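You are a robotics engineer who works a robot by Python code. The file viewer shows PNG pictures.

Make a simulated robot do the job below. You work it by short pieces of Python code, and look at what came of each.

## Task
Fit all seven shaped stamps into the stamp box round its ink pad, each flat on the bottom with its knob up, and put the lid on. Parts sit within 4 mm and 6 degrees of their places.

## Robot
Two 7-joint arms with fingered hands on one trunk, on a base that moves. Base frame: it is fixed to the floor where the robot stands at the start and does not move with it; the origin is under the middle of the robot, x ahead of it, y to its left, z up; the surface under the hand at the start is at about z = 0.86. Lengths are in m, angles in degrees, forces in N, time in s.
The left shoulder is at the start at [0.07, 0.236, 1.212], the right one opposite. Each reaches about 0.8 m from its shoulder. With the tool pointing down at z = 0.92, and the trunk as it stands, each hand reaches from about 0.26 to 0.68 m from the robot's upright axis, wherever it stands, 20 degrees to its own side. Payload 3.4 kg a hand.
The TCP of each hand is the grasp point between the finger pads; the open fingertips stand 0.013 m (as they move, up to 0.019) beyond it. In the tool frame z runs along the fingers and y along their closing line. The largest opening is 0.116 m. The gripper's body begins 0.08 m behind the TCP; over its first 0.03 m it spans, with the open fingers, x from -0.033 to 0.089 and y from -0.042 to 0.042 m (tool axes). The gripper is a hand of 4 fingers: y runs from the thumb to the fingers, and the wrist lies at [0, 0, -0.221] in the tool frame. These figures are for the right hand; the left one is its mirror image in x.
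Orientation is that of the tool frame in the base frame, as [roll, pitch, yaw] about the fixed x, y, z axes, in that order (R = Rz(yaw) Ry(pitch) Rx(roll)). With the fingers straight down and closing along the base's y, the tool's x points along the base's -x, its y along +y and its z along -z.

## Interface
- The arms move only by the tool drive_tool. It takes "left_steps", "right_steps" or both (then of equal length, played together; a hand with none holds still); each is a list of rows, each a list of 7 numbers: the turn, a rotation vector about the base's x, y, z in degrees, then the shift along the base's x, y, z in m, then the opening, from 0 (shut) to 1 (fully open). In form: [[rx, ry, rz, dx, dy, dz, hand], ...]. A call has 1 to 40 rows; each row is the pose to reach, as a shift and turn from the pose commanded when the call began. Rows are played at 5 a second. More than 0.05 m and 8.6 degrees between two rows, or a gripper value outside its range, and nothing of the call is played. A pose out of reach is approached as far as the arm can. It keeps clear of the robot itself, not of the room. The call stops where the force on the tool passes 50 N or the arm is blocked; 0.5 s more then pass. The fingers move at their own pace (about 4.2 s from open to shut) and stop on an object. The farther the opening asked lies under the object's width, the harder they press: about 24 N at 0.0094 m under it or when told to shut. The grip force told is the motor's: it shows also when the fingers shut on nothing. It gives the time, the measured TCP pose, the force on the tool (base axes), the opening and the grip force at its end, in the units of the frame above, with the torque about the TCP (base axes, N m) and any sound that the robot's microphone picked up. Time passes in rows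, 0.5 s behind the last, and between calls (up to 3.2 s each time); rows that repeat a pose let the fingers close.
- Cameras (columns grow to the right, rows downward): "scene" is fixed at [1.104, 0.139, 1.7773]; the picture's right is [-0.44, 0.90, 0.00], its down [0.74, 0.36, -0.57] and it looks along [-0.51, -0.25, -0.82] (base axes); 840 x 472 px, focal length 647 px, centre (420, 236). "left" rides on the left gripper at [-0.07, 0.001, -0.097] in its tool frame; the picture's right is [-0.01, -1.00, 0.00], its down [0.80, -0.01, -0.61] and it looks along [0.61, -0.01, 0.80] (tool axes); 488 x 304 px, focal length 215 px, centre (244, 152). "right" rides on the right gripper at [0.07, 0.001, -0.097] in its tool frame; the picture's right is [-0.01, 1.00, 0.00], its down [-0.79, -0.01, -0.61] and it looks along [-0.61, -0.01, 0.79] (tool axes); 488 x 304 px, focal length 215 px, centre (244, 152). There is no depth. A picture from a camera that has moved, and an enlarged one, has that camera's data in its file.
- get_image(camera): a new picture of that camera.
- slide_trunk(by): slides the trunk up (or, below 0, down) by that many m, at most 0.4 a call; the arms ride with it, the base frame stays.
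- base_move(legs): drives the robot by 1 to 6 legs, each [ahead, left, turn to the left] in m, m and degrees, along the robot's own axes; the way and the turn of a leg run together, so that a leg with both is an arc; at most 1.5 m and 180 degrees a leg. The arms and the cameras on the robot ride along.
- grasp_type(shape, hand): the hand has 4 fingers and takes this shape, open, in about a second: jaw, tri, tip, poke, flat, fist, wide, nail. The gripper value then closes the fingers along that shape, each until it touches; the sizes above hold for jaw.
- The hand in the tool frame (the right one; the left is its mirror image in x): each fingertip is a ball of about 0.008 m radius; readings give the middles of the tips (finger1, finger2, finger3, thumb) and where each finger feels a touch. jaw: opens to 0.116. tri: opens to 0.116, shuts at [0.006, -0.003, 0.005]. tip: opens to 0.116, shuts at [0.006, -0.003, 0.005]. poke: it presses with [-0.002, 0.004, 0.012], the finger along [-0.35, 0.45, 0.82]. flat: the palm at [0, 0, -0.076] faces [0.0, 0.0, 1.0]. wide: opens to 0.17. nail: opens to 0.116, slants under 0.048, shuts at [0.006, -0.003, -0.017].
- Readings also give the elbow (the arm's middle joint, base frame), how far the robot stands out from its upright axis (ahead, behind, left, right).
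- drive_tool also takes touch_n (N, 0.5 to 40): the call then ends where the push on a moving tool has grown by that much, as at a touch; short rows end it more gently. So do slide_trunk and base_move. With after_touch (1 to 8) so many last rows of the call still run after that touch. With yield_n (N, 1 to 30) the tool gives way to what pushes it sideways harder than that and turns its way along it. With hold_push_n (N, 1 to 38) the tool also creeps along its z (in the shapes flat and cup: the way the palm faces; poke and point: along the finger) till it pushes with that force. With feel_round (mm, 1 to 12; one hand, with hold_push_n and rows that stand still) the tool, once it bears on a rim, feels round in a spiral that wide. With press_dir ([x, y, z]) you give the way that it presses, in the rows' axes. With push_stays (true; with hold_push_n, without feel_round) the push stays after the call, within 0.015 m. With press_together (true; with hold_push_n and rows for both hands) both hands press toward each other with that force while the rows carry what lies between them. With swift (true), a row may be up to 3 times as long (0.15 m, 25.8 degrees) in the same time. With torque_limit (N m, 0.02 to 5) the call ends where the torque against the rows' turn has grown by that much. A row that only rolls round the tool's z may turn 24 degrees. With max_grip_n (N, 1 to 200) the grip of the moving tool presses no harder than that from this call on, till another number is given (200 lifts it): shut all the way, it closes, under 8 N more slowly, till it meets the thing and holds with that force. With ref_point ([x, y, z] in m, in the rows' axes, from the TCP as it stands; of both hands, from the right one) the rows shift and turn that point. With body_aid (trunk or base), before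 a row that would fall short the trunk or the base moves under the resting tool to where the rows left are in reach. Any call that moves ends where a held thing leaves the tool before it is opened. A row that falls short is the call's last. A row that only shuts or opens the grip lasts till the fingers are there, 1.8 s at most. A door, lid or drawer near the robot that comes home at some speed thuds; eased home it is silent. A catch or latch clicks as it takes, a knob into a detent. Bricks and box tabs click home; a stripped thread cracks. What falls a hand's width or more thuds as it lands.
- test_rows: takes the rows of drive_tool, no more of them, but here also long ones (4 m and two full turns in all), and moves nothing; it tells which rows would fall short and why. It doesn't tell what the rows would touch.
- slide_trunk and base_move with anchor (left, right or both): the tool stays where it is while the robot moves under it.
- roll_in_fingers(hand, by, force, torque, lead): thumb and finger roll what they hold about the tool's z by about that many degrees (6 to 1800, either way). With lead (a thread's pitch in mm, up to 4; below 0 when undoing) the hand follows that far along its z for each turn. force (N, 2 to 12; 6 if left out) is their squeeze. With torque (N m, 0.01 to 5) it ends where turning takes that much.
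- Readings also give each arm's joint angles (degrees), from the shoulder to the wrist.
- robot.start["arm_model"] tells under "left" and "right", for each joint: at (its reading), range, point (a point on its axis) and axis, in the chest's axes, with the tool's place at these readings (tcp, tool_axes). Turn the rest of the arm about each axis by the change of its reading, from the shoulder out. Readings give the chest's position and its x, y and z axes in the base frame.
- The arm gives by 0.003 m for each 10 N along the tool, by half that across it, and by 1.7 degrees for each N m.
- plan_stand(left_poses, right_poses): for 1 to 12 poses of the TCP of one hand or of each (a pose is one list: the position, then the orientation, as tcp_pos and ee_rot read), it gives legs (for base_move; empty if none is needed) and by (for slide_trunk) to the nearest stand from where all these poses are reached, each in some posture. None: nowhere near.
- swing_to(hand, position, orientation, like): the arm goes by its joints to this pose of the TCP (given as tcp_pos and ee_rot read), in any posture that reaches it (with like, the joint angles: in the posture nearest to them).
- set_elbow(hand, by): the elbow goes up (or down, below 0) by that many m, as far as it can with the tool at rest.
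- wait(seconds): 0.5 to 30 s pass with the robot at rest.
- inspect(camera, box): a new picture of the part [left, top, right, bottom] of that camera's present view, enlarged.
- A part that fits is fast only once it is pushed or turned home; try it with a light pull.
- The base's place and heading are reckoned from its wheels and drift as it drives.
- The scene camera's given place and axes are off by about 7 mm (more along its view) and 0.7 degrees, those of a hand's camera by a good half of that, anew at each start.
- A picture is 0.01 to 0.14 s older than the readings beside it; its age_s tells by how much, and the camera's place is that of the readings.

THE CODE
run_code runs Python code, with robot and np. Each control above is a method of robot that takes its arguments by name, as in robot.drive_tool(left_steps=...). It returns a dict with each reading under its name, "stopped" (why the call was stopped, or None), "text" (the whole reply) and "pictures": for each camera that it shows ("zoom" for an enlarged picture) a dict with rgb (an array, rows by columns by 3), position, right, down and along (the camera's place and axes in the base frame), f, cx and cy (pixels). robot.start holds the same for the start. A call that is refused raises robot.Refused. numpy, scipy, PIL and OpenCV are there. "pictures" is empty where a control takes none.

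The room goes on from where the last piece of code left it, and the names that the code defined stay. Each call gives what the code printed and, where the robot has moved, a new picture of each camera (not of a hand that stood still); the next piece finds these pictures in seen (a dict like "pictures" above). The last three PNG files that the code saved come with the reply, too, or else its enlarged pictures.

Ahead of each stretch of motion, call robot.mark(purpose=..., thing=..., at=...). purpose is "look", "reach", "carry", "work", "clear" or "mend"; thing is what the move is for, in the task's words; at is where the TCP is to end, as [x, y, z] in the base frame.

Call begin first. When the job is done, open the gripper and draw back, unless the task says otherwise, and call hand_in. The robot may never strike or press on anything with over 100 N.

Request:
begin()

```text
The code runs in /workdir/runs/start0.
time: 0.0
left_tcp_pos: [0.4872, 0.1184, 1.1945]
left_ee_rot: [179.9, 0.0, 179.9]
left_wrist_force: [0.7, 0.2, 0.2]
left_moment: [0.02, -0.01, 0.02]
left_finger_gap: 0.1161
left_finger_force: 0.0
left_shape: jaw
left_fingertips: [[-0.0188, 0.0655, 0.0051], [0.0198, 0.0657, 0.0046], [0.0188, -0.0654, 0.0051], [-0.0193, -0.065, 0.005]]
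left_joint angles: [106.7, 27.7, -76.3, 81.1, -77.8, 113.0, -32.3]
left_elbow: [0.3133, 0.3385, 1.2927]
right_tcp_pos: [0.3929, -0.2691, 1.1056]
right_ee_rot: [179.8, -0.1, 180.0]
right_wrist_force: [0.4, 0.2, -0.3]
right_moment: [-0.01, -0.03, 0.01]
right_finger_gap: 0.1162
right_finger_force: 0.1
right_shape: jaw
right_fingertips: [[0.0181, 0.0661, 0.0045], [-0.0191, 0.0662, 0.0047], [-0.0189, -0.0667, 0.0056], [0.0196, -0.0656, 0.0053]]
right_joint angles: [-13.3, 132.4, 22.2, 119.3, -51.4, 74.2, 127.3]
right_elbow: [0.1411, -0.4326, 1.3949]
trunk travel left (down, up): [-0.719, 0.221]
robot x, y, heading: [-0.0, -0.0001, 0.1]
stands out: [0.583, 0.263, 0.41, 0.509]
chest position: [0.0032, -0.0, 1.2119]
chest axes: [[1.0, 0.0, -0.0026], [0.0, 1.0, 0.0006], [0.0026, -0.0006, 1.0]]
at 0 s; pictures: scene, right, left
```

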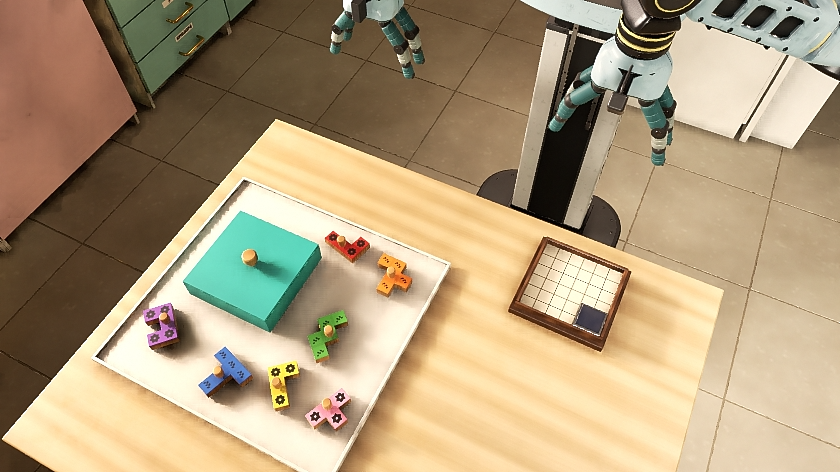

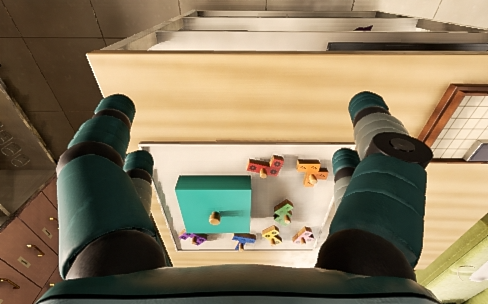

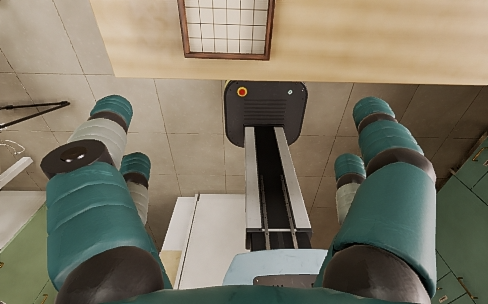

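```python
import numpy as np, cv2
from PIL import Image
print(robot.start.keys())
for k,v in robot.start['pictures'].items():
    print(k,{a:(b if a!='rgb' else b.shape) for a,b in v.items()})
Z={}
def zoom(cam,box,name):
    r=robot.inspect(camera=cam,box=box)
    p=r['pictures']['zoom']; Z[name]=p
    Image.fromarray(p['rgb']).save(name+'.png')
    print(name,{a:(b if a!='rgb' else b.shape) for a,b in p.items()})
    return p
zoom('scene',[490,225,650,360],'box')
zoom('scene',[290,210,450,370],'s1')
zoom('scene',[180,320,380,440],'s2')
print(robot.start['arm_model'])
```

```text
dict_keys(['stopped', 'text', 'time', 'left_tcp_pos', 'left_ee_rot', 'left_wrist_force', 'left_moment', 'left_finger_gap', 'left_finger_force', 'left_shape', 'left_fingertips', 'left_joint angles', 'left_elbow', 'right_tcp_pos', 'right_ee_rot', 'right_wrist_force', 'right_moment', 'right_finger_gap', 'right_finger_force', 'right_shape', 'right_fingertips', 'right_joint angles', 'right_elbow', 'trunk travel left (down, up)', 'robot x, y, heading', 'stands out', 'chest position', 'chest axes', 'pictures', 'arm_model'])
scene {'position': array([1.104 , 0.139 , 1.7773]), 'right': array([-0.4392,  0.8984,  0.    ]), 'down': array([ 0.7389,  0.3612, -0.5688]), 'along': array([-0.511 , -0.2498, -0.8225]), 'f': 647.3, 'cx': 420.0, 'cy': 236.0, 'age_s': 0.117, 'rgb': (472, 840, 3)}
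right {'position': array([ 0.3219, -0.2691,  1.2037]), 'right': array([8.7e-03, 1.0e+00, 9.0e-04]), 'down': array([ 0.7947, -0.0075,  0.607 ]), 'along': array([ 0.607 , -0.0046, -0.7947]), 'f': 214.6, 'cx': 244.0, 'cy': 152.0, 'age_s': 0.129, 'rgb': (304, 488, 3)}
left {'position': array([0.5583, 0.118 , 1.289 ]), 'right': array([ 7.5e-03, -1.0e+00, -1.0e-04]), 'down': array([-0.7943, -0.006 ,  0.6074]), 'along': array([-0.6074, -0.0044, -0.7944]), 'f': 214.6, 'cx': 244.0, 'cy': 152.0, 'age_s': 0.115, 'rgb': (304, 488, 3)}
box {'position': array([1.104 , 0.139 , 1.7773]), 'right': array([-0.4392,  0.8984,  0.    ]), 'down': array([ 0.7389,  0.3612, -0.5688]), 'along': array([-0.511 , -0.2498, -0.8225]), 'f': 2263.3, 'cx': -104.4, 'cy': 38.5, 'age_s': 0.117, 'rgb': (472, 840, 3)}
s1 {'position': array([1.104 , 0.139 , 1.7773]), 'right': array([-0.4392,  0.8984,  0.    ]), 'down': array([ 0.7389,  0.3612, -0.5688]), 'along': array([-0.511 , -0.2498, -0.8225]), 'f': 1909.7, 'cx': 567.5, 'cy': 76.7, 'age_s': 0.117, 'rgb': (472, 840, 3)}
s2 {'position': array([1.104 , 0.139 , 1.7773]), 'right': array([-0.4392,  0.8984,  0.    ]), 'down': array([ 0.7389,  0.3612, -0.5688]), 'along': array([-0.511 , -0.2498, -0.8225]), 'f': 2546.2, 'cx': 970.7, 'cy': -330.4, 'age_s': 0.117, 'rgb': (472, 840, 3)}
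{'left': {'at': [106.69, 27.69, -76.35, 81.11, -77.77, 112.95, -32.3], 'range': [[-66.0, 170.0], [-23.0, 147.0], [-147.0, 147.0], [2.0, 144.0], [-164.0, 164.0], [-115.0, 115.0], [-172.0, 172.0]], 'point': [[0.0669, 0.1699, 0.0002], [0.0669, 0.2368, 0.0001], [0.1364, 0.2749, 0.0212], [0.3091, 0.3392, 0.0805], [0.3791, 0.2807, 0.1242], [0.4803, 0.1201, 0.2052], [0.4806, 0.1201, 0.1502]], 'axis': [[0.0, -1.0, 0.0006], [-0.2897, 0.0005, 0.9571], [-0.8475, -0.4649, -0.2562], [0.3865, -0.2095, -0.8982], [-0.4905, 0.7781, -0.3925], [0.8452, 0.5344, 0.0032], [-0.0042, 0.0006, 1.0]], 'slides': [False, False, False, False, False, False, False], 'tcp': [0.4813, 0.12, -0.0162], 'tool_axes': [[-1.0, -0.0001, -0.0042], [-0.0001, 1.0, -0.0006], [0.0042, -0.0006, -1.0]]}, 'right': {'at': [-13.3, 132.42, 22.15, 119.34, -51.43, 74.18, 127.31], 'range': [[-66.0, 170.0], [-23.0, 147.0], [-147.0, 147.0], [2.0, 144.0], [-164.0, 164.0], [-115.0, 115.0], [-172.0, 172.0]], 'point': [[0.0669, -0.1685, 0.0004], [0.0669, -0.2354, 0.0004], [0.0794, -0.296, 0.0543], [0.1365, -0.4299, 0.1819], [0.2283, -0.3882, 0.173], [0.3864, -0.2678, 0.1173], [0.3867, -0.2678, 0.0623]], 'axis': [[0.0, -1.0, 0.0006], [-0.9738, 0.0001, 0.2275], [0.1535, -0.7379, 0.6572], [-0.2116, 0.6252, 0.7513], [0.7663, 0.5833, -0.2696], [-0.6063, 0.7953, -0.0026], [0.0041, -0.0001, -1.0]], 'slides': [False, False, False, False, False, False, False], 'tcp': [0.3874, -0.2678, -0.1041], 'tool_axes': [[-1.0, -0.0002, -0.0041], [-0.0002, 1.0, -0.0001], [0.0041, -0.0001, -1.0]]}}
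at 0 s; pictures: box.png, s1.png, s2.png
```

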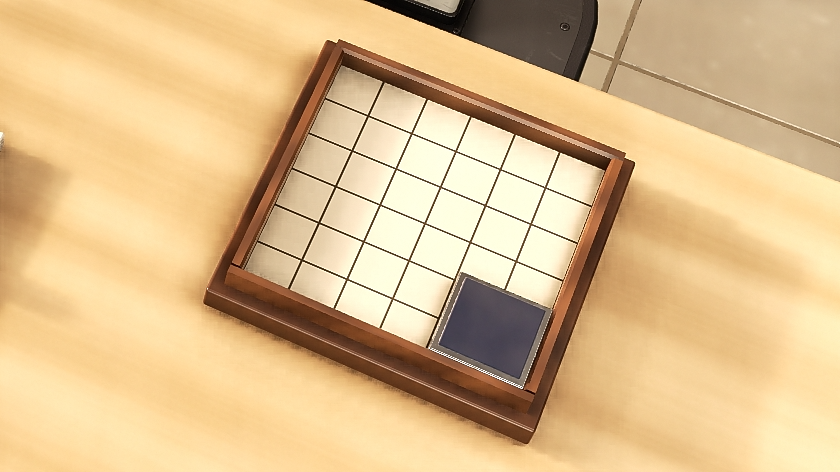

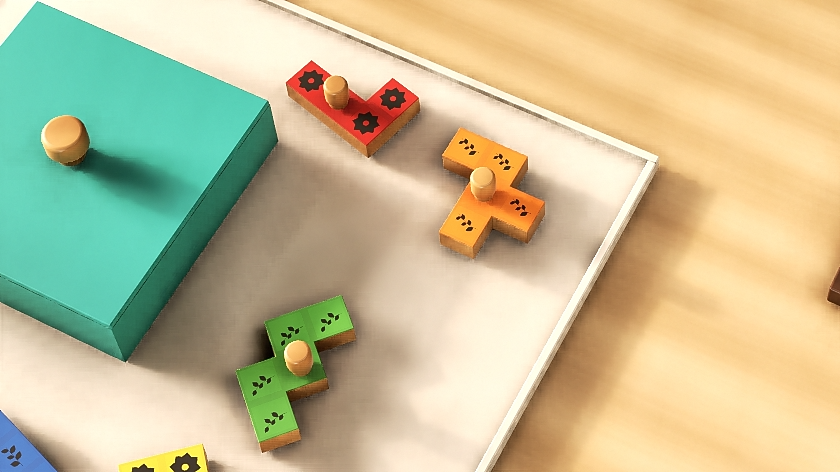

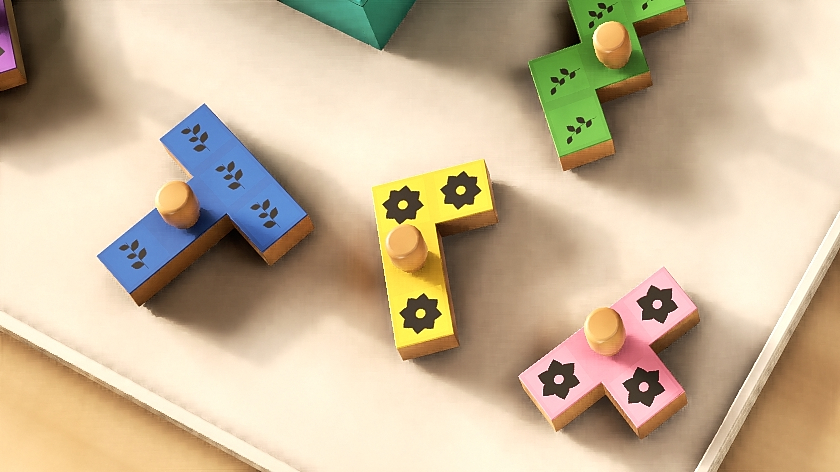

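```python
zoom('scene',[110,285,230,365],'purple')
zoom('scene',[170,195,340,340],'lid')
zoom('right',[130,130,350,260],'rtray')
```

```text
purple {'position': array([1.104 , 0.139 , 1.7773]), 'right': array([-0.4392,  0.8984,  0.    ]), 'down': array([ 0.7389,  0.3612, -0.5688]), 'along': array([-0.511 , -0.2498, -0.8225]), 'f': 3819.3, 'cx': 1895.0, 'cy': -289.1, 'age_s': 0.117, 'rgb': (472, 840, 3)}
lid {'position': array([1.104 , 0.139 , 1.7773]), 'right': array([-0.4392,  0.8984,  0.    ]), 'down': array([ 0.7389,  0.3612, -0.5688]), 'along': array([-0.511 , -0.2498, -0.8225]), 'f': 2107.2, 'cx': 957.1, 'cy': 133.5, 'age_s': 0.117, 'rgb': (472, 840, 3)}
rtray {'position': array([ 0.3219, -0.2691,  1.2037]), 'right': array([8.7e-03, 1.0e+00, 9.0e-04]), 'down': array([ 0.7947, -0.0075,  0.607 ]), 'along': array([ 0.607 , -0.0046, -0.7947]), 'f': 475.9, 'cx': 252.9, 'cy': 56.6, 'age_s': 0.129, 'rgb': (304, 488, 3)}
at 0 s; pictures: purple.png, lid.png, rtray.png
```

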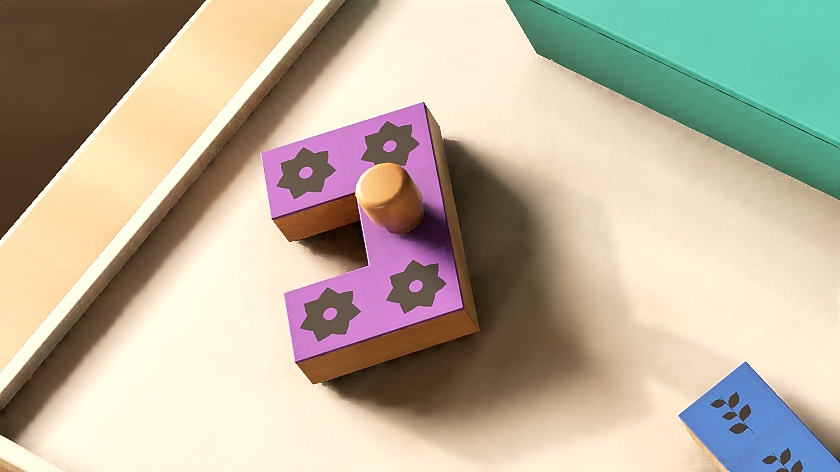

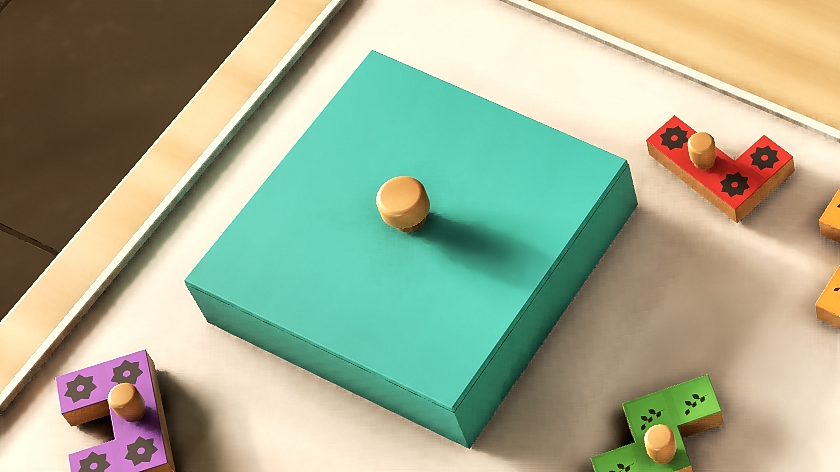

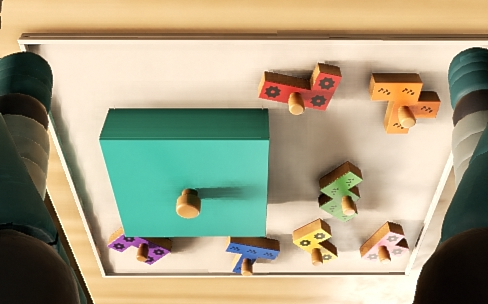

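```python
zoom('left',[160,0,300,80],'lbox')
zoom('right',[388,70,488,170],'rbox')
zoom('scene',[510,230,640,355],'box2')
```

```text
lbox {'position': array([0.5583, 0.118 , 1.289 ]), 'right': array([ 7.5e-03, -1.0e+00, -1.0e-04]), 'down': array([-0.7943, -0.006 ,  0.6074]), 'along': array([-0.6074, -0.0044, -0.7944]), 'f': 747.9, 'cx': 292.8, 'cy': 529.8, 'age_s': 0.115, 'rgb': (304, 488, 3)}
rbox {'position': array([ 0.3219, -0.2691,  1.2037]), 'right': array([8.7e-03, 1.0e+00, 9.0e-04]), 'down': array([ 0.7947, -0.0075,  0.607 ]), 'along': array([ 0.607 , -0.0046, -0.7947]), 'f': 652.3, 'cx': -253.8, 'cy': 249.3, 'age_s': 0.129, 'rgb': (304, 488, 3)}
box2 {'position': array([1.104 , 0.139 , 1.7773]), 'right': array([-0.4392,  0.8984,  0.    ]), 'down': array([ 0.7389,  0.3612, -0.5688]), 'along': array([-0.511 , -0.2498, -0.8225]), 'f': 2444.4, 'cx': -165.3, 'cy': 22.7, 'age_s': 0.117, 'rgb': (472, 840, 3)}
at 0 s; pictures: lbox.png, rbox.png, box2.png
```

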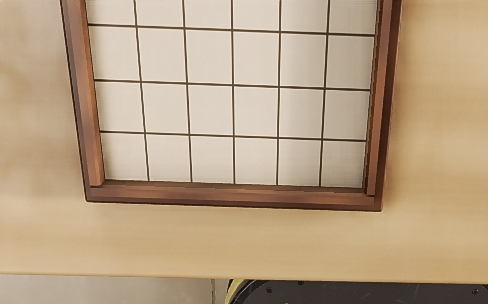

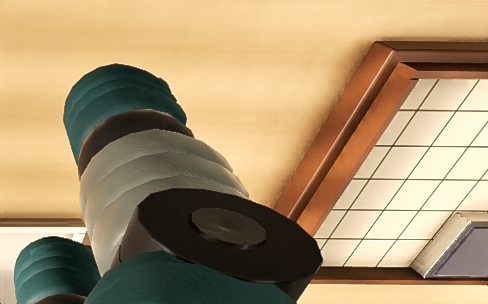

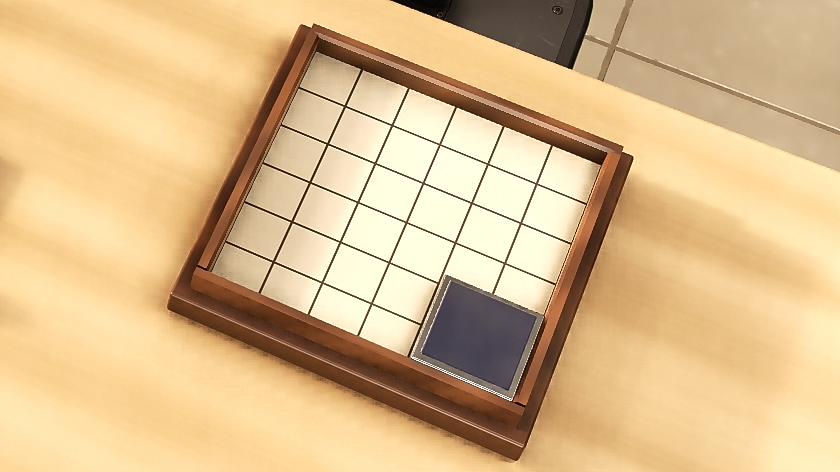

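```python
S0=robot.start['pictures']
def proj(p,X):
    X=np.atleast_2d(np.array(X,float)); d=X-p['position']
    z=d@p['along']
    return np.stack([p['cx']+p['f']*(d@p['right'])/z, p['cy']+p['f']*(d@p['down'])/z],-1)
def ray(p,uv):
    uv=np.atleast_2d(np.array(uv,float))
    return p['along']+np.outer((uv[:,0]-p['cx'])/p['f'],p['right'])+np.outer((uv[:,1]-p['cy'])/p['f'],p['down'])
def back(p,uv,z):
    r=ray(p,uv); t=(z-p['position'][2])/r[:,2]
    return p['position']+r*t[:,None]
np.set_printoptions(precision=4,suppress=True,linewidth=150)
cs={'red':(347,246),'orange':(394,274),'green':(328,336),'blue':(225,371),'yellow':(283,386),'pink':(329,410),'purple':(161,326)}
for k,(u,v) in cs.items():
    r=robot.inspect(camera='scene',box=[u-62,v-35,u+62,v+35]); Z[k]=r['pictures']['zoom']
    print(k,back(S0['scene'],[u,v],0.88), Z[k]['f'],Z[k]['cx'],Z[k]['cy'])
for k in ['red','orange','green']:
    Image.fromarray(Z[k]['rgb']).save(k+'.png')
print(back(Z['box2'],[[346,105],[537,185],[509,272-10],[277,262],[371,303]],0.866))
print(back(Z['lbox'],[[145,133],[322,139],[137,25],[327,32]],0.866))
```

```text
red [[ 0.6182 -0.234   0.88  ]] 4365.0 912.2 168.6
orange [[ 0.6322 -0.1385  0.88  ]] 4365.0 595.3 -20.2
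green [[ 0.7744 -0.1781  0.88  ]] 4365.0 1040.3 -438.3
blue [[ 0.8899 -0.2854  0.88  ]] 4365.0 1734.9 -674.3
yellow [[ 0.8719 -0.196   0.88  ]] 4365.0 1343.8 -775.4
pink [[ 0.8734 -0.1177  0.88  ]] 4365.0 1033.6 -937.3
purple [[ 0.8726 -0.4174  0.88  ]] 4365.0 2166.4 -370.9
[[0.4782 0.0852 0.866 ]
 [0.481  0.1732 0.866 ]
 [0.5231 0.1736 0.866 ]
 [0.5663 0.0852 0.866 ]
 [0.5675 0.1274 0.866 ]]
[[0.4873 0.1924 0.866 ]
 [0.4852 0.1027 0.866 ]
 [0.5327 0.191  0.866 ]
 [0.5306 0.1017 0.866 ]]
at 0 s; pictures: red.png, orange.png, green.png
```

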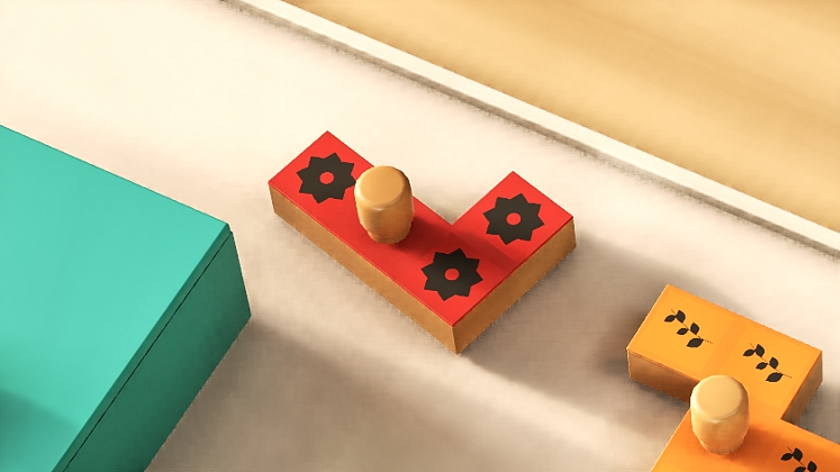

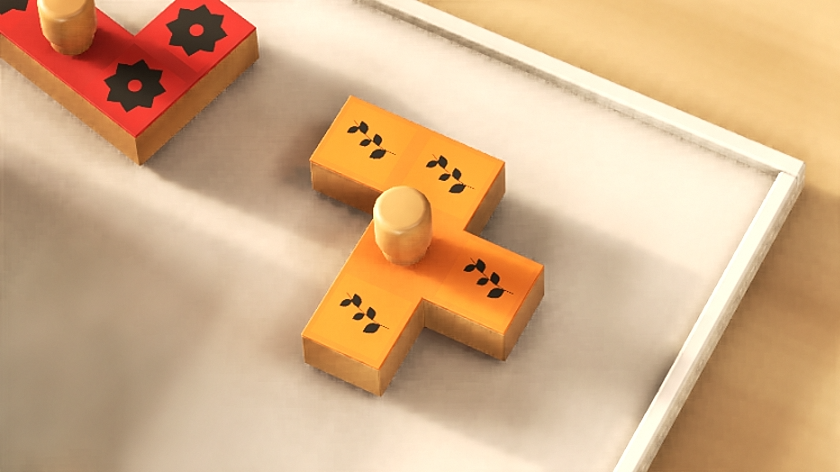

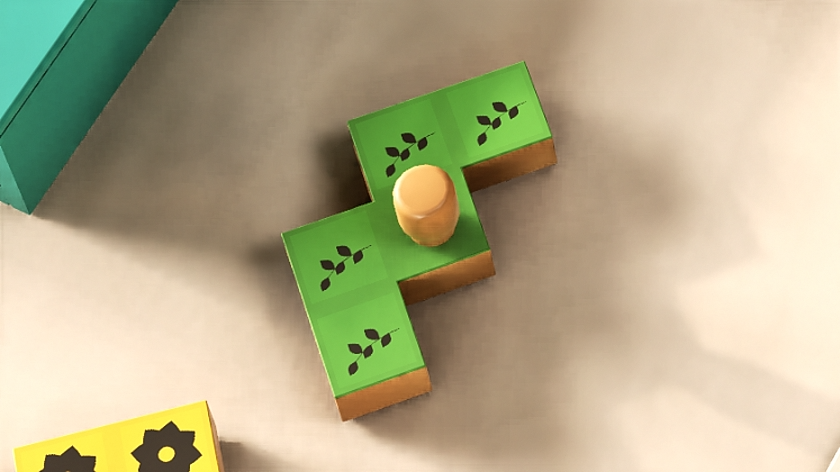

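```python
for k in ['blue','yellow','pink']:
    Image.fromarray(Z[k]['rgb']).save(k+'.png')
```

```text
at 0 s; pictures: blue.png, yellow.png, pink.png
```

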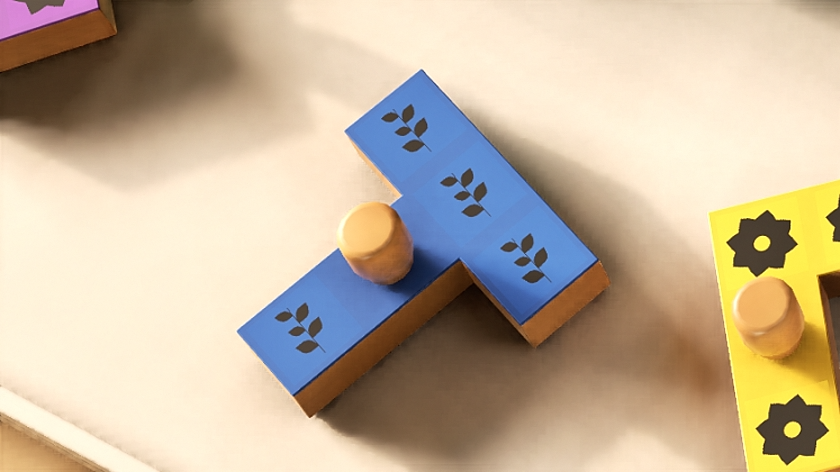

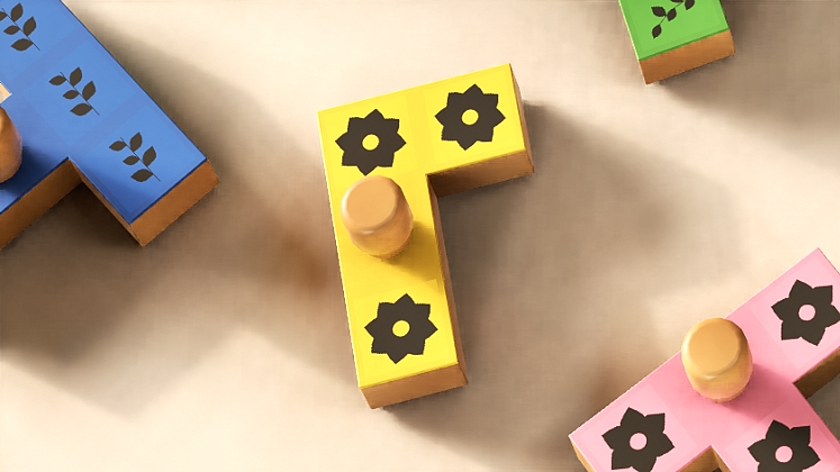

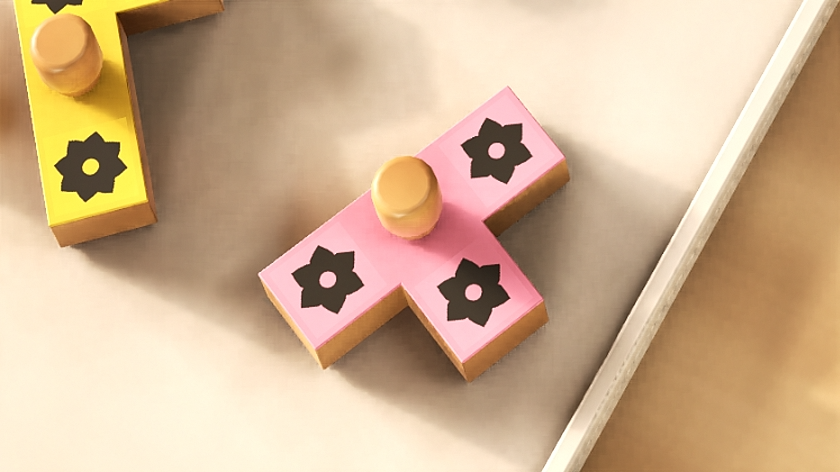

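```python
Image.fromarray(Z['purple']['rgb']).save('purple.png')
zoom('scene',[190,225,314,295],'lidknob')
p=zoom('right',[240,145,335,200],'r_ro')
Image.fromarray(p['rgb']).resize((976,608),Image.LANCZOS).save('r_ro.png')
```

```text
lidknob {'position': array([1.104 , 0.139 , 1.7773]), 'right': array([-0.4392,  0.8984,  0.    ]), 'down': array([ 0.7389,  0.3612, -0.5688]), 'along': array([-0.511 , -0.2498, -0.8225]), 'f': 4365.0, 'cx': 1552.8, 'cy': 74.2, 'age_s': 0.117, 'rgb': (472, 840, 3)}
r_ro {'position': array([ 0.3219, -0.2691,  1.2037]), 'right': array([0.0087, 1.    , 0.0009]), 'down': array([ 0.7947, -0.0075,  0.607 ]), 'along': array([ 0.607 , -0.0046, -0.7947]), 'f': 1102.1, 'cx': 20.5, 'cy': 46.7, 'age_s': 0.129, 'rgb': (304, 488, 3)}
at 0 s; pictures: purple.png, lidknob.png, r_ro.png
```

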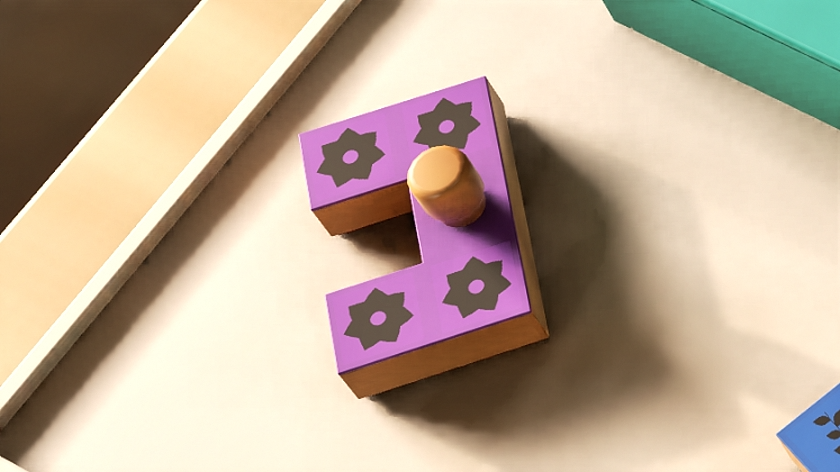

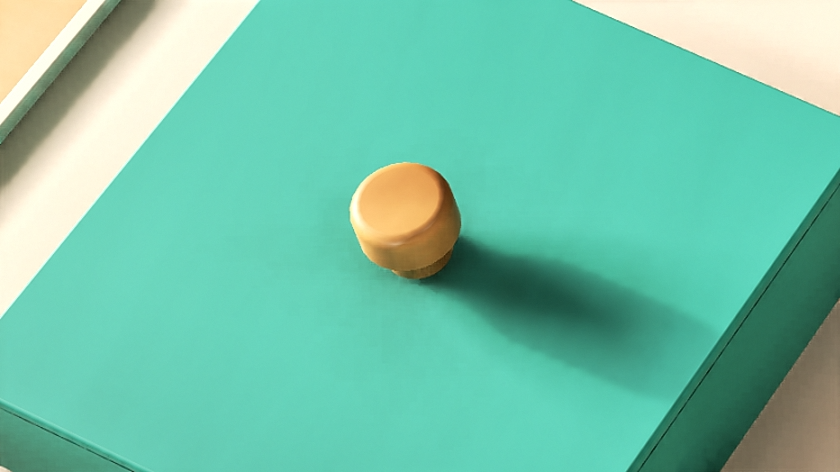

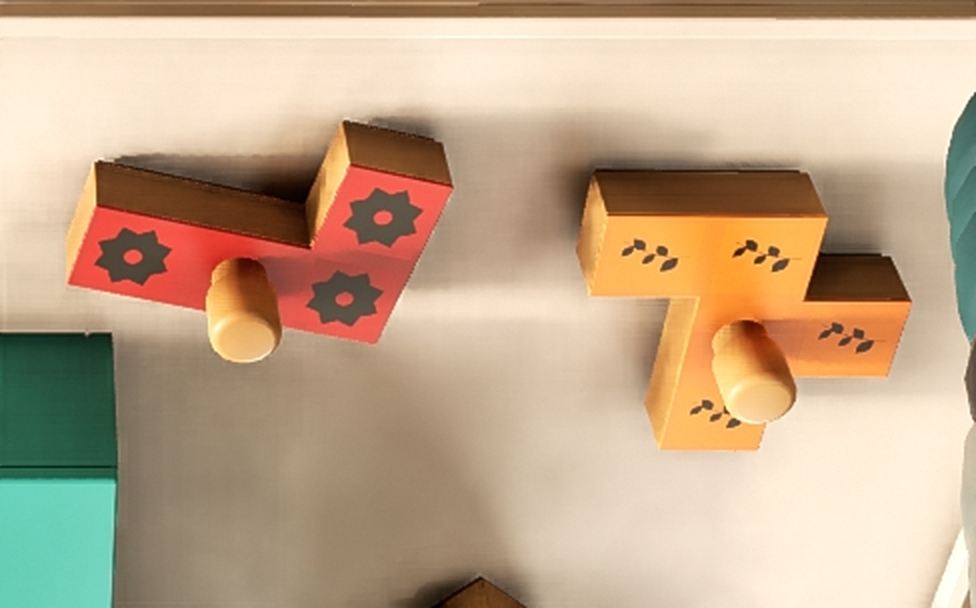

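```python
p=zoom('right',[60,0,488,100],'r_under')
Image.fromarray(p['rgb']).resize((976,608),Image.LANCZOS).save('r_under.png')
p=zoom('left',[190,60,340,170],'l_base')
Image.fromarray(p['rgb']).resize((976,608),Image.LANCZOS).save('l_base.png')
zoom('scene',[420,60,700,270],'s_base')
CELLS={'red':[(0,-1),(0,0),(0,1),(-1,1)],'orange':[(-1,-1),(-1,0),(0,0),(0,1),(1,0)],
'green':[(-1,0),(-1,1),(0,0),(0,-1),(1,-1)],'blue':[(0,-1),(0,0),(0,1),(-1,1),(1,1)],
'yellow':[(1,0),(0,0),(-1,0),(-1,1)],'pink':[(0,-1),(0,0),(0,1),(1,0)],'purple':[(-1,-1),(-1,0),(0,0),(1,0),(1,-1)]}
def rotc(c,k):
    for _ in range(k%4): c=[(-b,a) for a,b in c]
    return c
free={(i,j) for i in range(6) for j in range(6)}-{(4,4),(4,5),(5,4),(5,5)}
sols=[]
def solve(fr,left,cur):
    if not left: sols.append(dict(cur)); return
    t=min(fr)
    for n in left:
        for k in range(4):
            c=rotc(CELLS[n],k); m=min(c); o=(t[0]-m[0],t[1]-m[1])
            s={(a+o[0],b+o[1]) for a,b in c}
            if s<=fr: solve(fr-s,[x for x in left if x!=n],cur+[(n,(o,k))])
solve(free,list(CELLS),[])
LET={'red':'r','orange':'o','green':'g','blue':'b','yellow':'y','pink':'k','purple':'u'}
for s in sols:
    g=[['#']*6 for _ in range(6)]
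    for n,(o,k) in s.items():
        for a,b in rotc(CELLS[n],k): g[a+o[0]][b+o[1]]=LET[n].upper() if (a,b)==(0,0) else LET[n]
    print(s); print('\n'.join(' '.join(r) for r in g))
print(back(S0['scene'],[[276,119],[723,290],[3,439]],0.86))
print(back(S0['right'],[[87,53],[488,53]],0.86))
print(back(S0['left'],[[115,77],[488,85]],0.86))
```

```text
r_under {'position': array([ 0.3219, -0.2691,  1.2037]), 'right': array([0.0087, 1.    , 0.0009]), 'down': array([ 0.7947, -0.0075,  0.607 ]), 'along': array([ 0.607 , -0.0046, -0.7947]), 'f': 244.6, 'cx': 209.8, 'cy': 173.3, 'age_s': 0.129, 'rgb': (304, 488, 3)}
l_base {'position': array([0.5583, 0.118 , 1.289 ]), 'right': array([ 0.0075, -1.    , -0.0001]), 'down': array([-0.7943, -0.006 ,  0.6074]), 'along': array([-0.6074, -0.0044, -0.7944]), 'f': 593.0, 'cx': 186.0, 'cy': 254.3, 'age_s': 0.115, 'rgb': (304, 488, 3)}
s_base {'position': array([1.104 , 0.139 , 1.7773]), 'right': array([-0.4392,  0.8984,  0.    ]), 'down': array([ 0.7389,  0.3612, -0.5688]), 'along': array([-0.511 , -0.2498, -0.8225]), 'f': 1455.0, 'cx': 105.3, 'cy': 395.6, 'age_s': 0.117, 'rgb': (472, 840, 3)}
{'pink': ((0, 1), 0), 'orange': ((1, 3), 1), 'purple': ((1, 5), 0), 'green': ((2, 1), 1), 'yellow': ((3, 4), 1), 'blue': ((4, 1), 2), 'red': ((5, 2), 0)}
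k K k o u u
g k o O o U
g G o y u u
b g g y Y y
b B b r # #
b r R r # #
[[ 0.407  -0.5173  0.86  ]
 [ 0.4134  0.3508  0.86  ]
 [ 1.1074 -0.5166  0.86  ]]
[[ 0.3967 -0.5033  0.86  ]
 [ 0.402   0.0945  0.86  ]]
[[ 0.4158  0.3732  0.86  ]
 [ 0.4053 -0.3787  0.86  ]]
at 0 s; pictures: r_under.png, l_base.png, s_base.png
```

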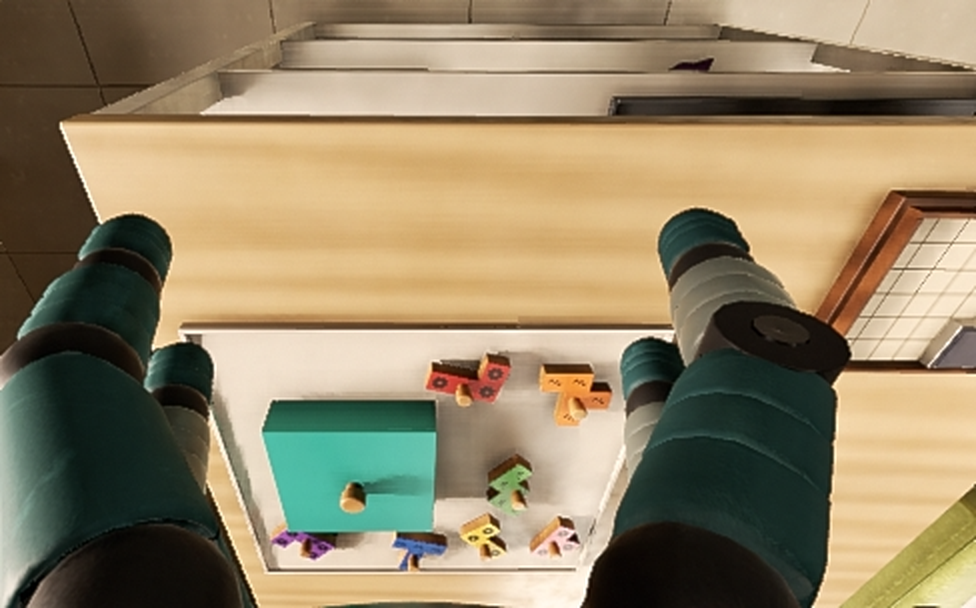

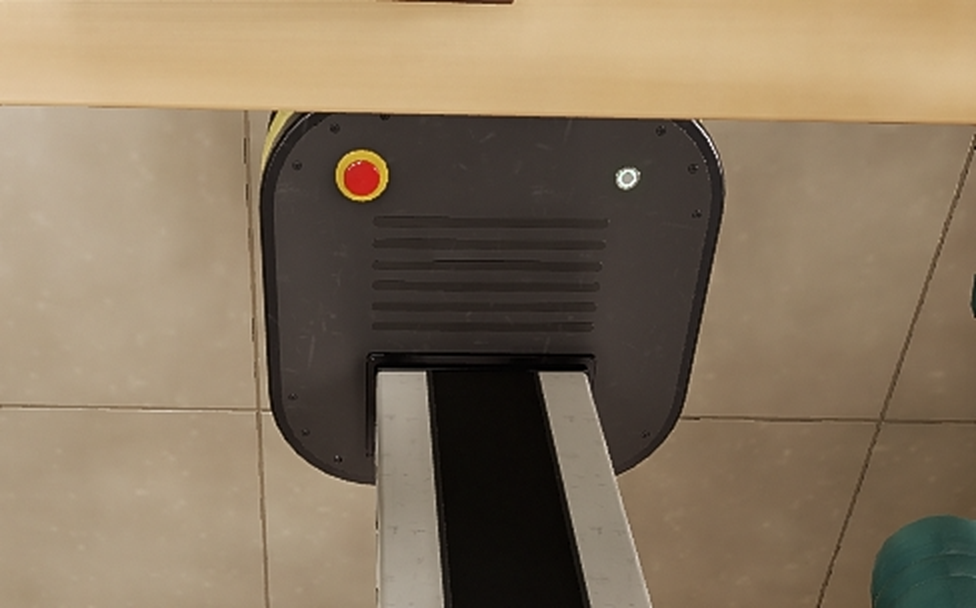

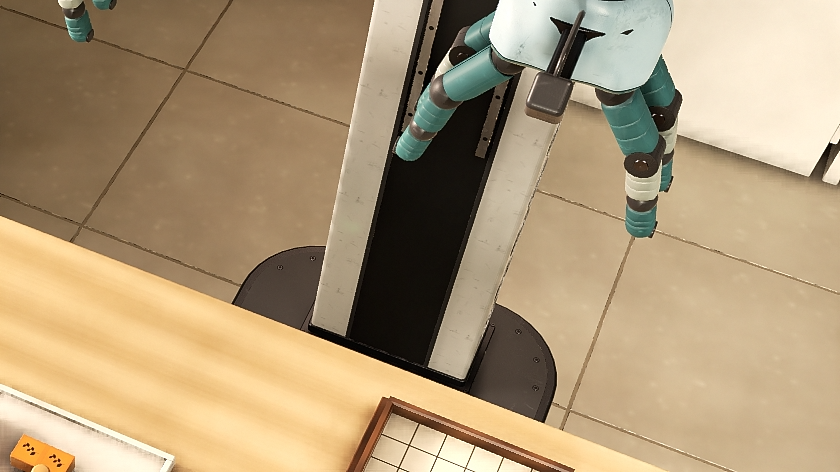

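```python
pu=Z['r_under']
for z in [0,0.05,0.1]:
    print(z,back(pu,np.array([[313,23],[716,24]])/2,z))
pb=Z['l_base']
for z in [0.15,0.2,0.25,0.3]:
    print(z,back(pb,np.array([[261,200],[724,190],[270,400],[688,400],[370,483],[620,474],[300,112],[700,120],[376,372],[588,372]])/2,z)[:,:2].T)
# column foot by two views
def tri(ps,uvs):
    A=np.zeros((3,3));b=np.zeros(3)
    for p,uv in zip(ps,uvs):
        r=ray(p,uv)[0]; r/=np.linalg.norm(r); M=np.eye(3)-np.outer(r,r); A+=M;b+=M@p['position']
    X=np.linalg.solve(A,b); return X,[proj(p,X)[0]-uv for p,uv in zip(ps,uvs)]
print(tri([pb,Z['s_base']],[np.array([376,372])/2,np.array([466,379])]))
print(tri([pb,Z['s_base']],[np.array([588,372])/2,np.array([312,323])]))
down=[180,0,180]
poses=[[0.62,-0.22,0.89]+down,[0.88,-0.40,0.89]+down,[0.88,-0.10,0.89]+down,[0.895,-0.27,0.89]+down,[0.49,0.2,0.89]+down,[0.58,0.14,0.89]+down]
r=robot.plan_stand(right_poses=poses); print(r)
r=robot.plan_stand(right_poses=poses[:4]); print(r)
r=robot.plan_stand(left_poses=poses); print(r)
```

```text
0 [[ 0.4018 -0.488   0.    ]
 [ 0.4108  0.3418  0.    ]]
0.05 [[ 0.3985 -0.4789  0.05  ]
 [ 0.4071  0.3165  0.05  ]]
0.1 [[ 0.3952 -0.4698  0.1   ]
 [ 0.4034  0.2911  0.1   ]]
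0.15 [[ 0.0782  0.0923 -0.159  -0.1554 -0.2743 -0.2589  0.1675  0.1627 -0.1215 -0.1197]
 [ 0.2265 -0.2383  0.2281 -0.2442  0.1144 -0.1812  0.1846 -0.2019  0.1087 -0.1269]]
0.2 [[ 0.0993  0.1127 -0.1275 -0.1241 -0.2377 -0.223   0.1847  0.18   -0.0917 -0.09  ]
 [ 0.2218 -0.2227  0.2233 -0.2283  0.1145 -0.1681  0.1817 -0.1878  0.1091 -0.1161]]
0.25 [[ 0.1204  0.1332 -0.096  -0.0928 -0.2012 -0.1871  0.2018  0.1974 -0.0618 -0.0602]
 [ 0.217  -0.2071  0.2184 -0.2124  0.1147 -0.1549  0.1787 -0.1738  0.1095 -0.1054]]
0.3 [[ 0.1415  0.1537 -0.0645 -0.0614 -0.1646 -0.1512  0.219   0.2148 -0.032  -0.0304]
 [ 0.2122 -0.1914  0.2136 -0.1965  0.1148 -0.1418  0.1758 -0.1597  0.1099 -0.0946]]
(array([-0.0023,  0.0972,  0.3447]), [array([ 7.0619, -1.3778]), array([11.2073,  1.945 ])])
(array([-0.0695, -0.1195,  0.2429]), [array([5.8087, 2.1443]), array([7.1886, 6.3966])])
{'stopped': None, 'text': 'legs: None\nby: None', 'legs': None, 'by': None, 'pictures': {}}
{'stopped': None, 'text': 'legs: None\nby: None', 'legs': None, 'by': None, 'pictures': {}}
{'stopped': None, 'text': 'legs: None\nby: None', 'legs': None, 'by': None, 'pictures': {}}
at 0 s; pictures: scene
```

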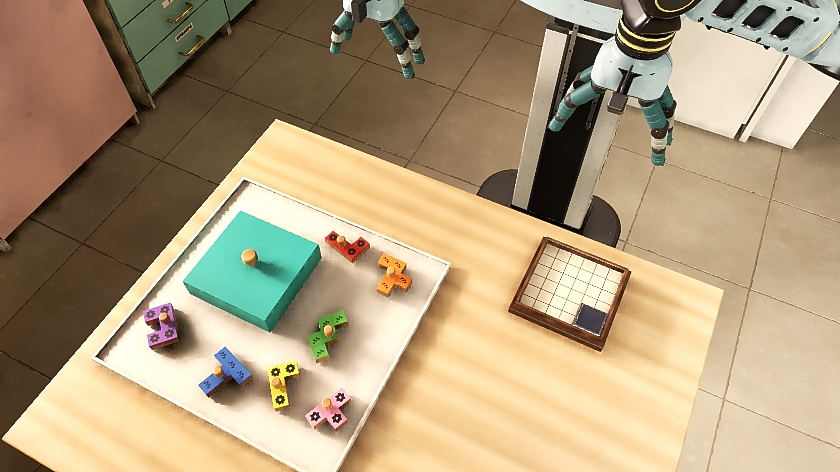

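```python
from scipy.spatial.transform import Rotation as Rot
from scipy.optimize import least_squares
def Rz(d): return Rot.from_euler('z',d,degrees=True).as_matrix()
def outline(cells):
    # counter-clockwise outline: list of (vertex, inward offset direction)
    E={}
    cs=set(cells)
    for a,b in cells:
        if (a,b-1) not in cs: E[(a-.5,b-.5)]=(a+.5,b-.5)
        if (a+1,b) not in cs: E[(a+.5,b-.5)]=(a+.5,b+.5)
        if (a,b+1) not in cs: E[(a+.5,b+.5)]=(a-.5,b+.5)
        if (a-1,b) not in cs: E[(a-.5,b+.5)]=(a-.5,b-.5)
    v=[min(E)]
    while E[v[-1]]!=v[0]: v.append(E[v[-1]])
    v=np.array(v); V=[];N=[]
    for i in range(len(v)):
        d0=v[i]-v[i-1]; d1=v[(i+1)%len(v)]-v[i]
        if abs(d0@d1)<0.5:
            V.append(v[i]); N.append(np.array([-d0[1],d0[0]])+np.array([-d1[1],d1[0]]))
    return np.array(V),np.array(N)
OUT={n:outline(c) for n,c in CELLS.items()}
man={
'red':[((327,130),(-.5,-1.5),1),((268,182),(.5,-1.5),1),((452,326),(.5,1.5),1),((574,217),(-1.5,1.5),1),((513,170),(-1.5,.5),1),((451,225),(-.5,.5),1),((274,211),(.5,-1.5),0),((457,354),(.5,1.5),0),((577,246),(-1.5,1.5),0)],
'orange':[((350,96),(-1.5,-1.5),1),((309,160),(-.5,-1.5),1),((505,162),(-1.5,.5),1),((465,230),(-.5,.5),1),((543,265),(-.5,1.5),1),((503,334),(.5,1.5),1),((423,298),(.5,.5),1),((379,368),(1.5,.5),1),((301,333),(1.5,-.5),1),((305,362),(1.5,-.5),0),((381,396),(1.5,.5),0),((504,361),(.5,1.5),0),((312,190),(-.5,-1.5),0)],
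'green':[((348,122),(-1.5,-.5),1),((524,61),(-1.5,1.5),1),((552,137),(-.5,1.5),1),((461,169),(-.5,.5),1),((490,249),(.5,.5),1),((397,283),(.5,-.5),1),((426,365),(1.5,-.5),1),((335,398),(1.5,-1.5),1),((282,234),(-.5,-1.5),1),((374,201),(-.5,-.5),1),((343,421),(1.5,-1.5),0),((431,390),(1.5,-.5),0),((495,274),(.5,.5),0),((557,163),(-.5,1.5),0)],
'blue':[((421,69),(-1.5,1.5),1),((345,131),(-1.5,.5),1),((599,260),(1.5,1.5),1),((520,326),(1.5,.5),1),((460,259),(.5,.5),1),((293,396),(.5,-1.5),1),((237,331),(-.5,-1.5),1),((309,418),(.5,-1.5),0),((533,347),(1.5,.5),0),((610,284),(1.5,1.5),0)],
'yellow':[((318,111),(-1.5,-.5),1),((510,64),(-1.5,1.5),1),((526,149),(-.5,1.5),1),((427,175),(-.5,.5),1),((458,362),(1.5,.5),1),((360,388),(1.5,-.5),1),((371,409),(1.5,-.5),0),((468,383),(1.5,.5),0),((534,173),(-.5,1.5),0)],
'pink':[((508,86),(-.5,1.5),1),((565,157),(.5,1.5),1),((483,221),(.5,.5),1),((543,299),(1.5,.5),1),((462,363),(1.5,-.5),1),((401,285),(.5,-.5),1),((315,349),(.5,-1.5),1),((258,274),(-.5,-1.5),1),((324,369),(.5,-1.5),0),((468,382),(1.5,-.5),0),((548,320),(1.5,.5),0),((570,178),(.5,1.5),0)],
'purple':[((299,134),(-1.5,-1.5),1),((485,76),(-1.5,.5),1),((531,311),(1.5,.5),1),((338,374),(1.5,-1.5),1),((326,295),(.5,-1.5),1),((421,263),(.5,-.5),1),((311,210),(-.5,-1.5),1),((359,399),(1.5,-1.5),0),((549,337),(1.5,.5),0),((332,236),(-.5,-1.5),0)]}
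manr={'red':[((98,206),(-.5,-1.5),1),((69,283),(.5,-1.5),1),((377,344),(.5,1.5),1),((453,186),(-1.5,1.5),1),((351,165),(-1.5,.5),1),((311,246),(-.5,.5),1),((96,162),(-.5,-1.5),0),((344,121),(-1.5,.5),0),((442,142),(-1.5,1.5),0)],
'orange':[((607,214),(-1.5,-1.5),1),((828,217),(-1.5,.5),1),((590,295),(-.5,-1.5),1),((804,301),(-.5,.5),1),((912,301),(-.5,1.5),1),((887,376),(.5,1.5),1),((758,449),(1.5,.5),1),((660,448),(1.5,-.5),1),((595,170),(-1.5,-1.5),0),((808,173),(-1.5,.5),0)]}
gridm=[('scene','box2',[((346,105),(1,1)),((537,185),(1,5)),((278,258),(5,1)),((371,303),(5,3)),((506,263),(3,5)),((313,181),(3,1)),((408,221),(3,3))]),
('left','lbox',[((145,133),(1,5)),((322,139),(1,1)),((137,26),(3,5)),((327,33),(3,1)),((233,84),(2,3))])]
def corr(p,e):
    M=np.stack([p['right'],p['down'],p['along']],1); U,_,Vt=np.linalg.svd(M); M=U@Vt
    M2=M@Rot.from_rotvec(np.radians(e[3:6])).as_matrix()
    q=dict(p); q['position']=p['position']+M@(np.array(e[:3])*1e-3); q['right'],q['down'],q['along']=M2.T
    return q
def fit(P,keys,fun,loss='linear',f_scale=1.0):
    sz=[np.size(P[k]) for k in keys]
    def un(x):
        Q=dict(P);i=0
        for k,s in zip(keys,sz):
            Q[k]=x[i:i+s].copy() if np.ndim(P[k]) else x[i]; i+=s
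        return Q
    x0=np.concatenate([np.atleast_1d(P[k]).astype(float) for k in keys])
    r=least_squares(lambda x:fun(un(x)),x0,x_scale='jac',loss=loss,f_scale=f_scale,max_nfev=60)
    try: sd=un(np.sqrt(np.abs(np.diag(np.linalg.inv(r.jac.T@r.jac)))))
    except Exception: sd=None
    return un(r.x),r,sd
P={'p':0.0223,'g':0.0008,'h':0.012,'zt':0.864,'zf':0.868,'box':np.array([0.53,0.147,0.]),'scene':np.zeros(6),'right':np.zeros(6),'left':np.zeros(6)}
for n in CELLS:
    X=back(Z[n],[m[0] for m in man[n] if m[2]],0.876)[:,:2]; A=np.array([m[1] for m in man[n] if m[2]])*0.022
    zc=(X-X.mean(0))@[1,1j]; za=(A-A.mean(0))@[1,1j]; th=np.degrees(np.angle((zc*za.conj()).sum()))
    P[n]=np.r_[X.mean(0)-Rz(th)[:2,:2]@A.mean(0),th]
def vert(Q,n,ab,top):
    V,N=OUT[n]; i=np.argmin(np.abs(V-ab).sum(1)); assert np.abs(V[i]-ab).sum()<.01
    l=V[i]*Q['p']+N[i]*Q['g']
    return np.r_[Q[n][:2]+Rz(Q[n][2])[:2,:2]@l,Q['zt']+top*Q['h']]
def gridpt(Q,i,j,dz=0): return np.r_[Q['box'][:2]+Rz(Q['box'][2])[:2,:2]@(np.array([i-3,j-3])*Q['p']),Q['zf']+dz]
def f0(Q):
    r=[]
    for n in man:
        c=corr(Z[n],Q['scene']); r.append((proj(c,[vert(Q,n,m[1],m[2]) for m in man[n]])-[m[0] for m in man[n]]).ravel())
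    c=corr(Z['r_ro'],Q['right'])
    for n in manr: r.append(((proj(c,[vert(Q,n,m[1],m[2]) for m in manr[n]])-np.array([m[0] for m in manr[n]])/2)/0.6).ravel())
    for cam,z,ms in gridm:
        c=corr(Z[z],Q[cam]); r.append((proj(c,[gridpt(Q,*m[1]) for m in ms])-[m[0] for m in ms]).ravel())
    r+= [Q['scene']/[5,5,8,.5,.5,.5],Q['right']/[3,3,3,.3,.3,.3],Q['left']/[3,3,3,.3,.3,.3]]
    return np.concatenate(r)
P,r,sd=fit(P,list(P),f0)
for k in P: print(k,np.round(P[k],5),np.round(sd[k],5))
print(np.sqrt(np.mean(r.fun**2)),np.abs(r.fun).max()); print(np.round(r.fun,1))
```

```text
p 0.02188 0.00015
g 0.00043 3e-05
h 0.01334 0.00015
zt 0.86565 0.00378
zf 0.87372 0.00409
box [ 0.5283  0.1435 -1.5316] [0.0025 0.0027 0.2433]
scene [  1.6712  -1.3591 -10.4845  -0.3155   0.5055   0.0966] [3.2723 3.2138 6.0485 0.1301 0.1477 0.1836]
right [ 0.7045  2.0183  1.2931 -0.055   0.0348 -0.0043] [2.5595 2.7167 2.2988 0.1841 0.1845 0.1737]
left [ 1.3969  0.9863  2.8803 -0.1483  0.0412  0.1519] [2.4629 2.3233 2.6299 0.2681 0.2638 0.2481]
red [  0.6188  -0.2308 -15.2789] [0.0026 0.0025 0.237 ]
orange [ 0.6367 -0.1287 -1.0555] [0.0026 0.0023 0.2182]
green [ 0.7719 -0.1664 47.2414] [0.0031 0.0024 0.2358]
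blue [ 0.8992 -0.2788 71.3043] [0.0038 0.0029 0.2368]
yellow [ 0.8764 -0.1929 41.1903] [0.0036 0.0026 0.2438]
pink [ 0.8721 -0.1111 65.6336] [0.0035 0.0025 0.243 ]
purple [ 0.8629 -0.4045 46.8943] [0.0037 0.0034 0.243 ]
0.6443488098350388 2.75015838350987
[ 0.6  0.2 -0.1 -0.1  0.8 -0.4 -0.9 -0.7 -0.6  0.5  0.4  0.  -0.   0.4  0.1  0.3 -0.9 -0.3  0.8 -0.6  0.7 -0.2 -0.2  0.3 -1.7  0.6  0.6  0.9  0.5
 -0.4 -0.5 -0.4  0.2  0.8  0.5  0.9 -0.7 -0.6  0.1  0.1  0.1  0.1  0.3 -1.6 -1.  -0.2  0.1  0.6 -0.1  0.1  0.1 -0.7 -0.2  0.4  0.3 -1.3 -0.3  0.4
  0.  -0.6 -0.3 -0.4  0.2  0.8 -0.5  0.5  1.2 -0.3  0.5  0.6 -0.1  0.1  0.6  0.3 -0.8  0.2 -1.1  0.3  0.1 -0.5 -0.4 -0.3  0.3 -0.2 -0.4 -0.6  0.6
 -0.   0.6  1.3  0.5 -0.4 -0.7  0.5  0.3 -0.6 -0.1  0.6 -0.3 -0.4  0.1  0.  -0.2 -0.5 -0.  -0.2  0.1  0.6  0.8 -0.  -0.9 -0.3 -0.1  0.6 -0.9  0.2
  0.1 -0.  -0.1 -0.6  0.2 -1.6  0.6  0.2  0.8 -0.5 -0.3  0.4  0.3  0.5  0.5 -0.4 -0.1  1.6 -0.3  0.4  0.4 -0.   0.1  0.3  0.3 -0.1 -0.8 -0.6  1.9
  0.   0.3  0.3 -0.8 -0.3 -0.3 -0.4 -0.9  0.4 -0.2 -1.   0.1 -0.1 -0.4 -0.8  0.5  0.1 -0.7 -0.4  1.2  1.8  0.2 -0.7 -1.3  0.2  1.2  0.6  0.3  0.9
  0.  -0.3 -0.1  0.1 -0.6 -1.1  0.2 -0.5 -0.2 -0.3  0.5 -0.  -0.3  0.3 -1.2  1.1  0.8 -0.1  1.7  0.3  0.8 -1.1 -2.8  1.8  1.6 -1.  -0.4 -0.2 -0.8
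 -0.1 -0.1  0.4  0.2 -0.7 -0.2 -0.3 -0.1  0.   0.1  0.4  0.   0.6  0.3 -0.3 -1.3 -0.6  1.   0.2  0.2  0.7  0.4 -0.2  0.1 -0.   0.5  0.3  1.  -0.5
  0.1  0.5]
at 0 s; pictures: none, as the robot has not moved
```

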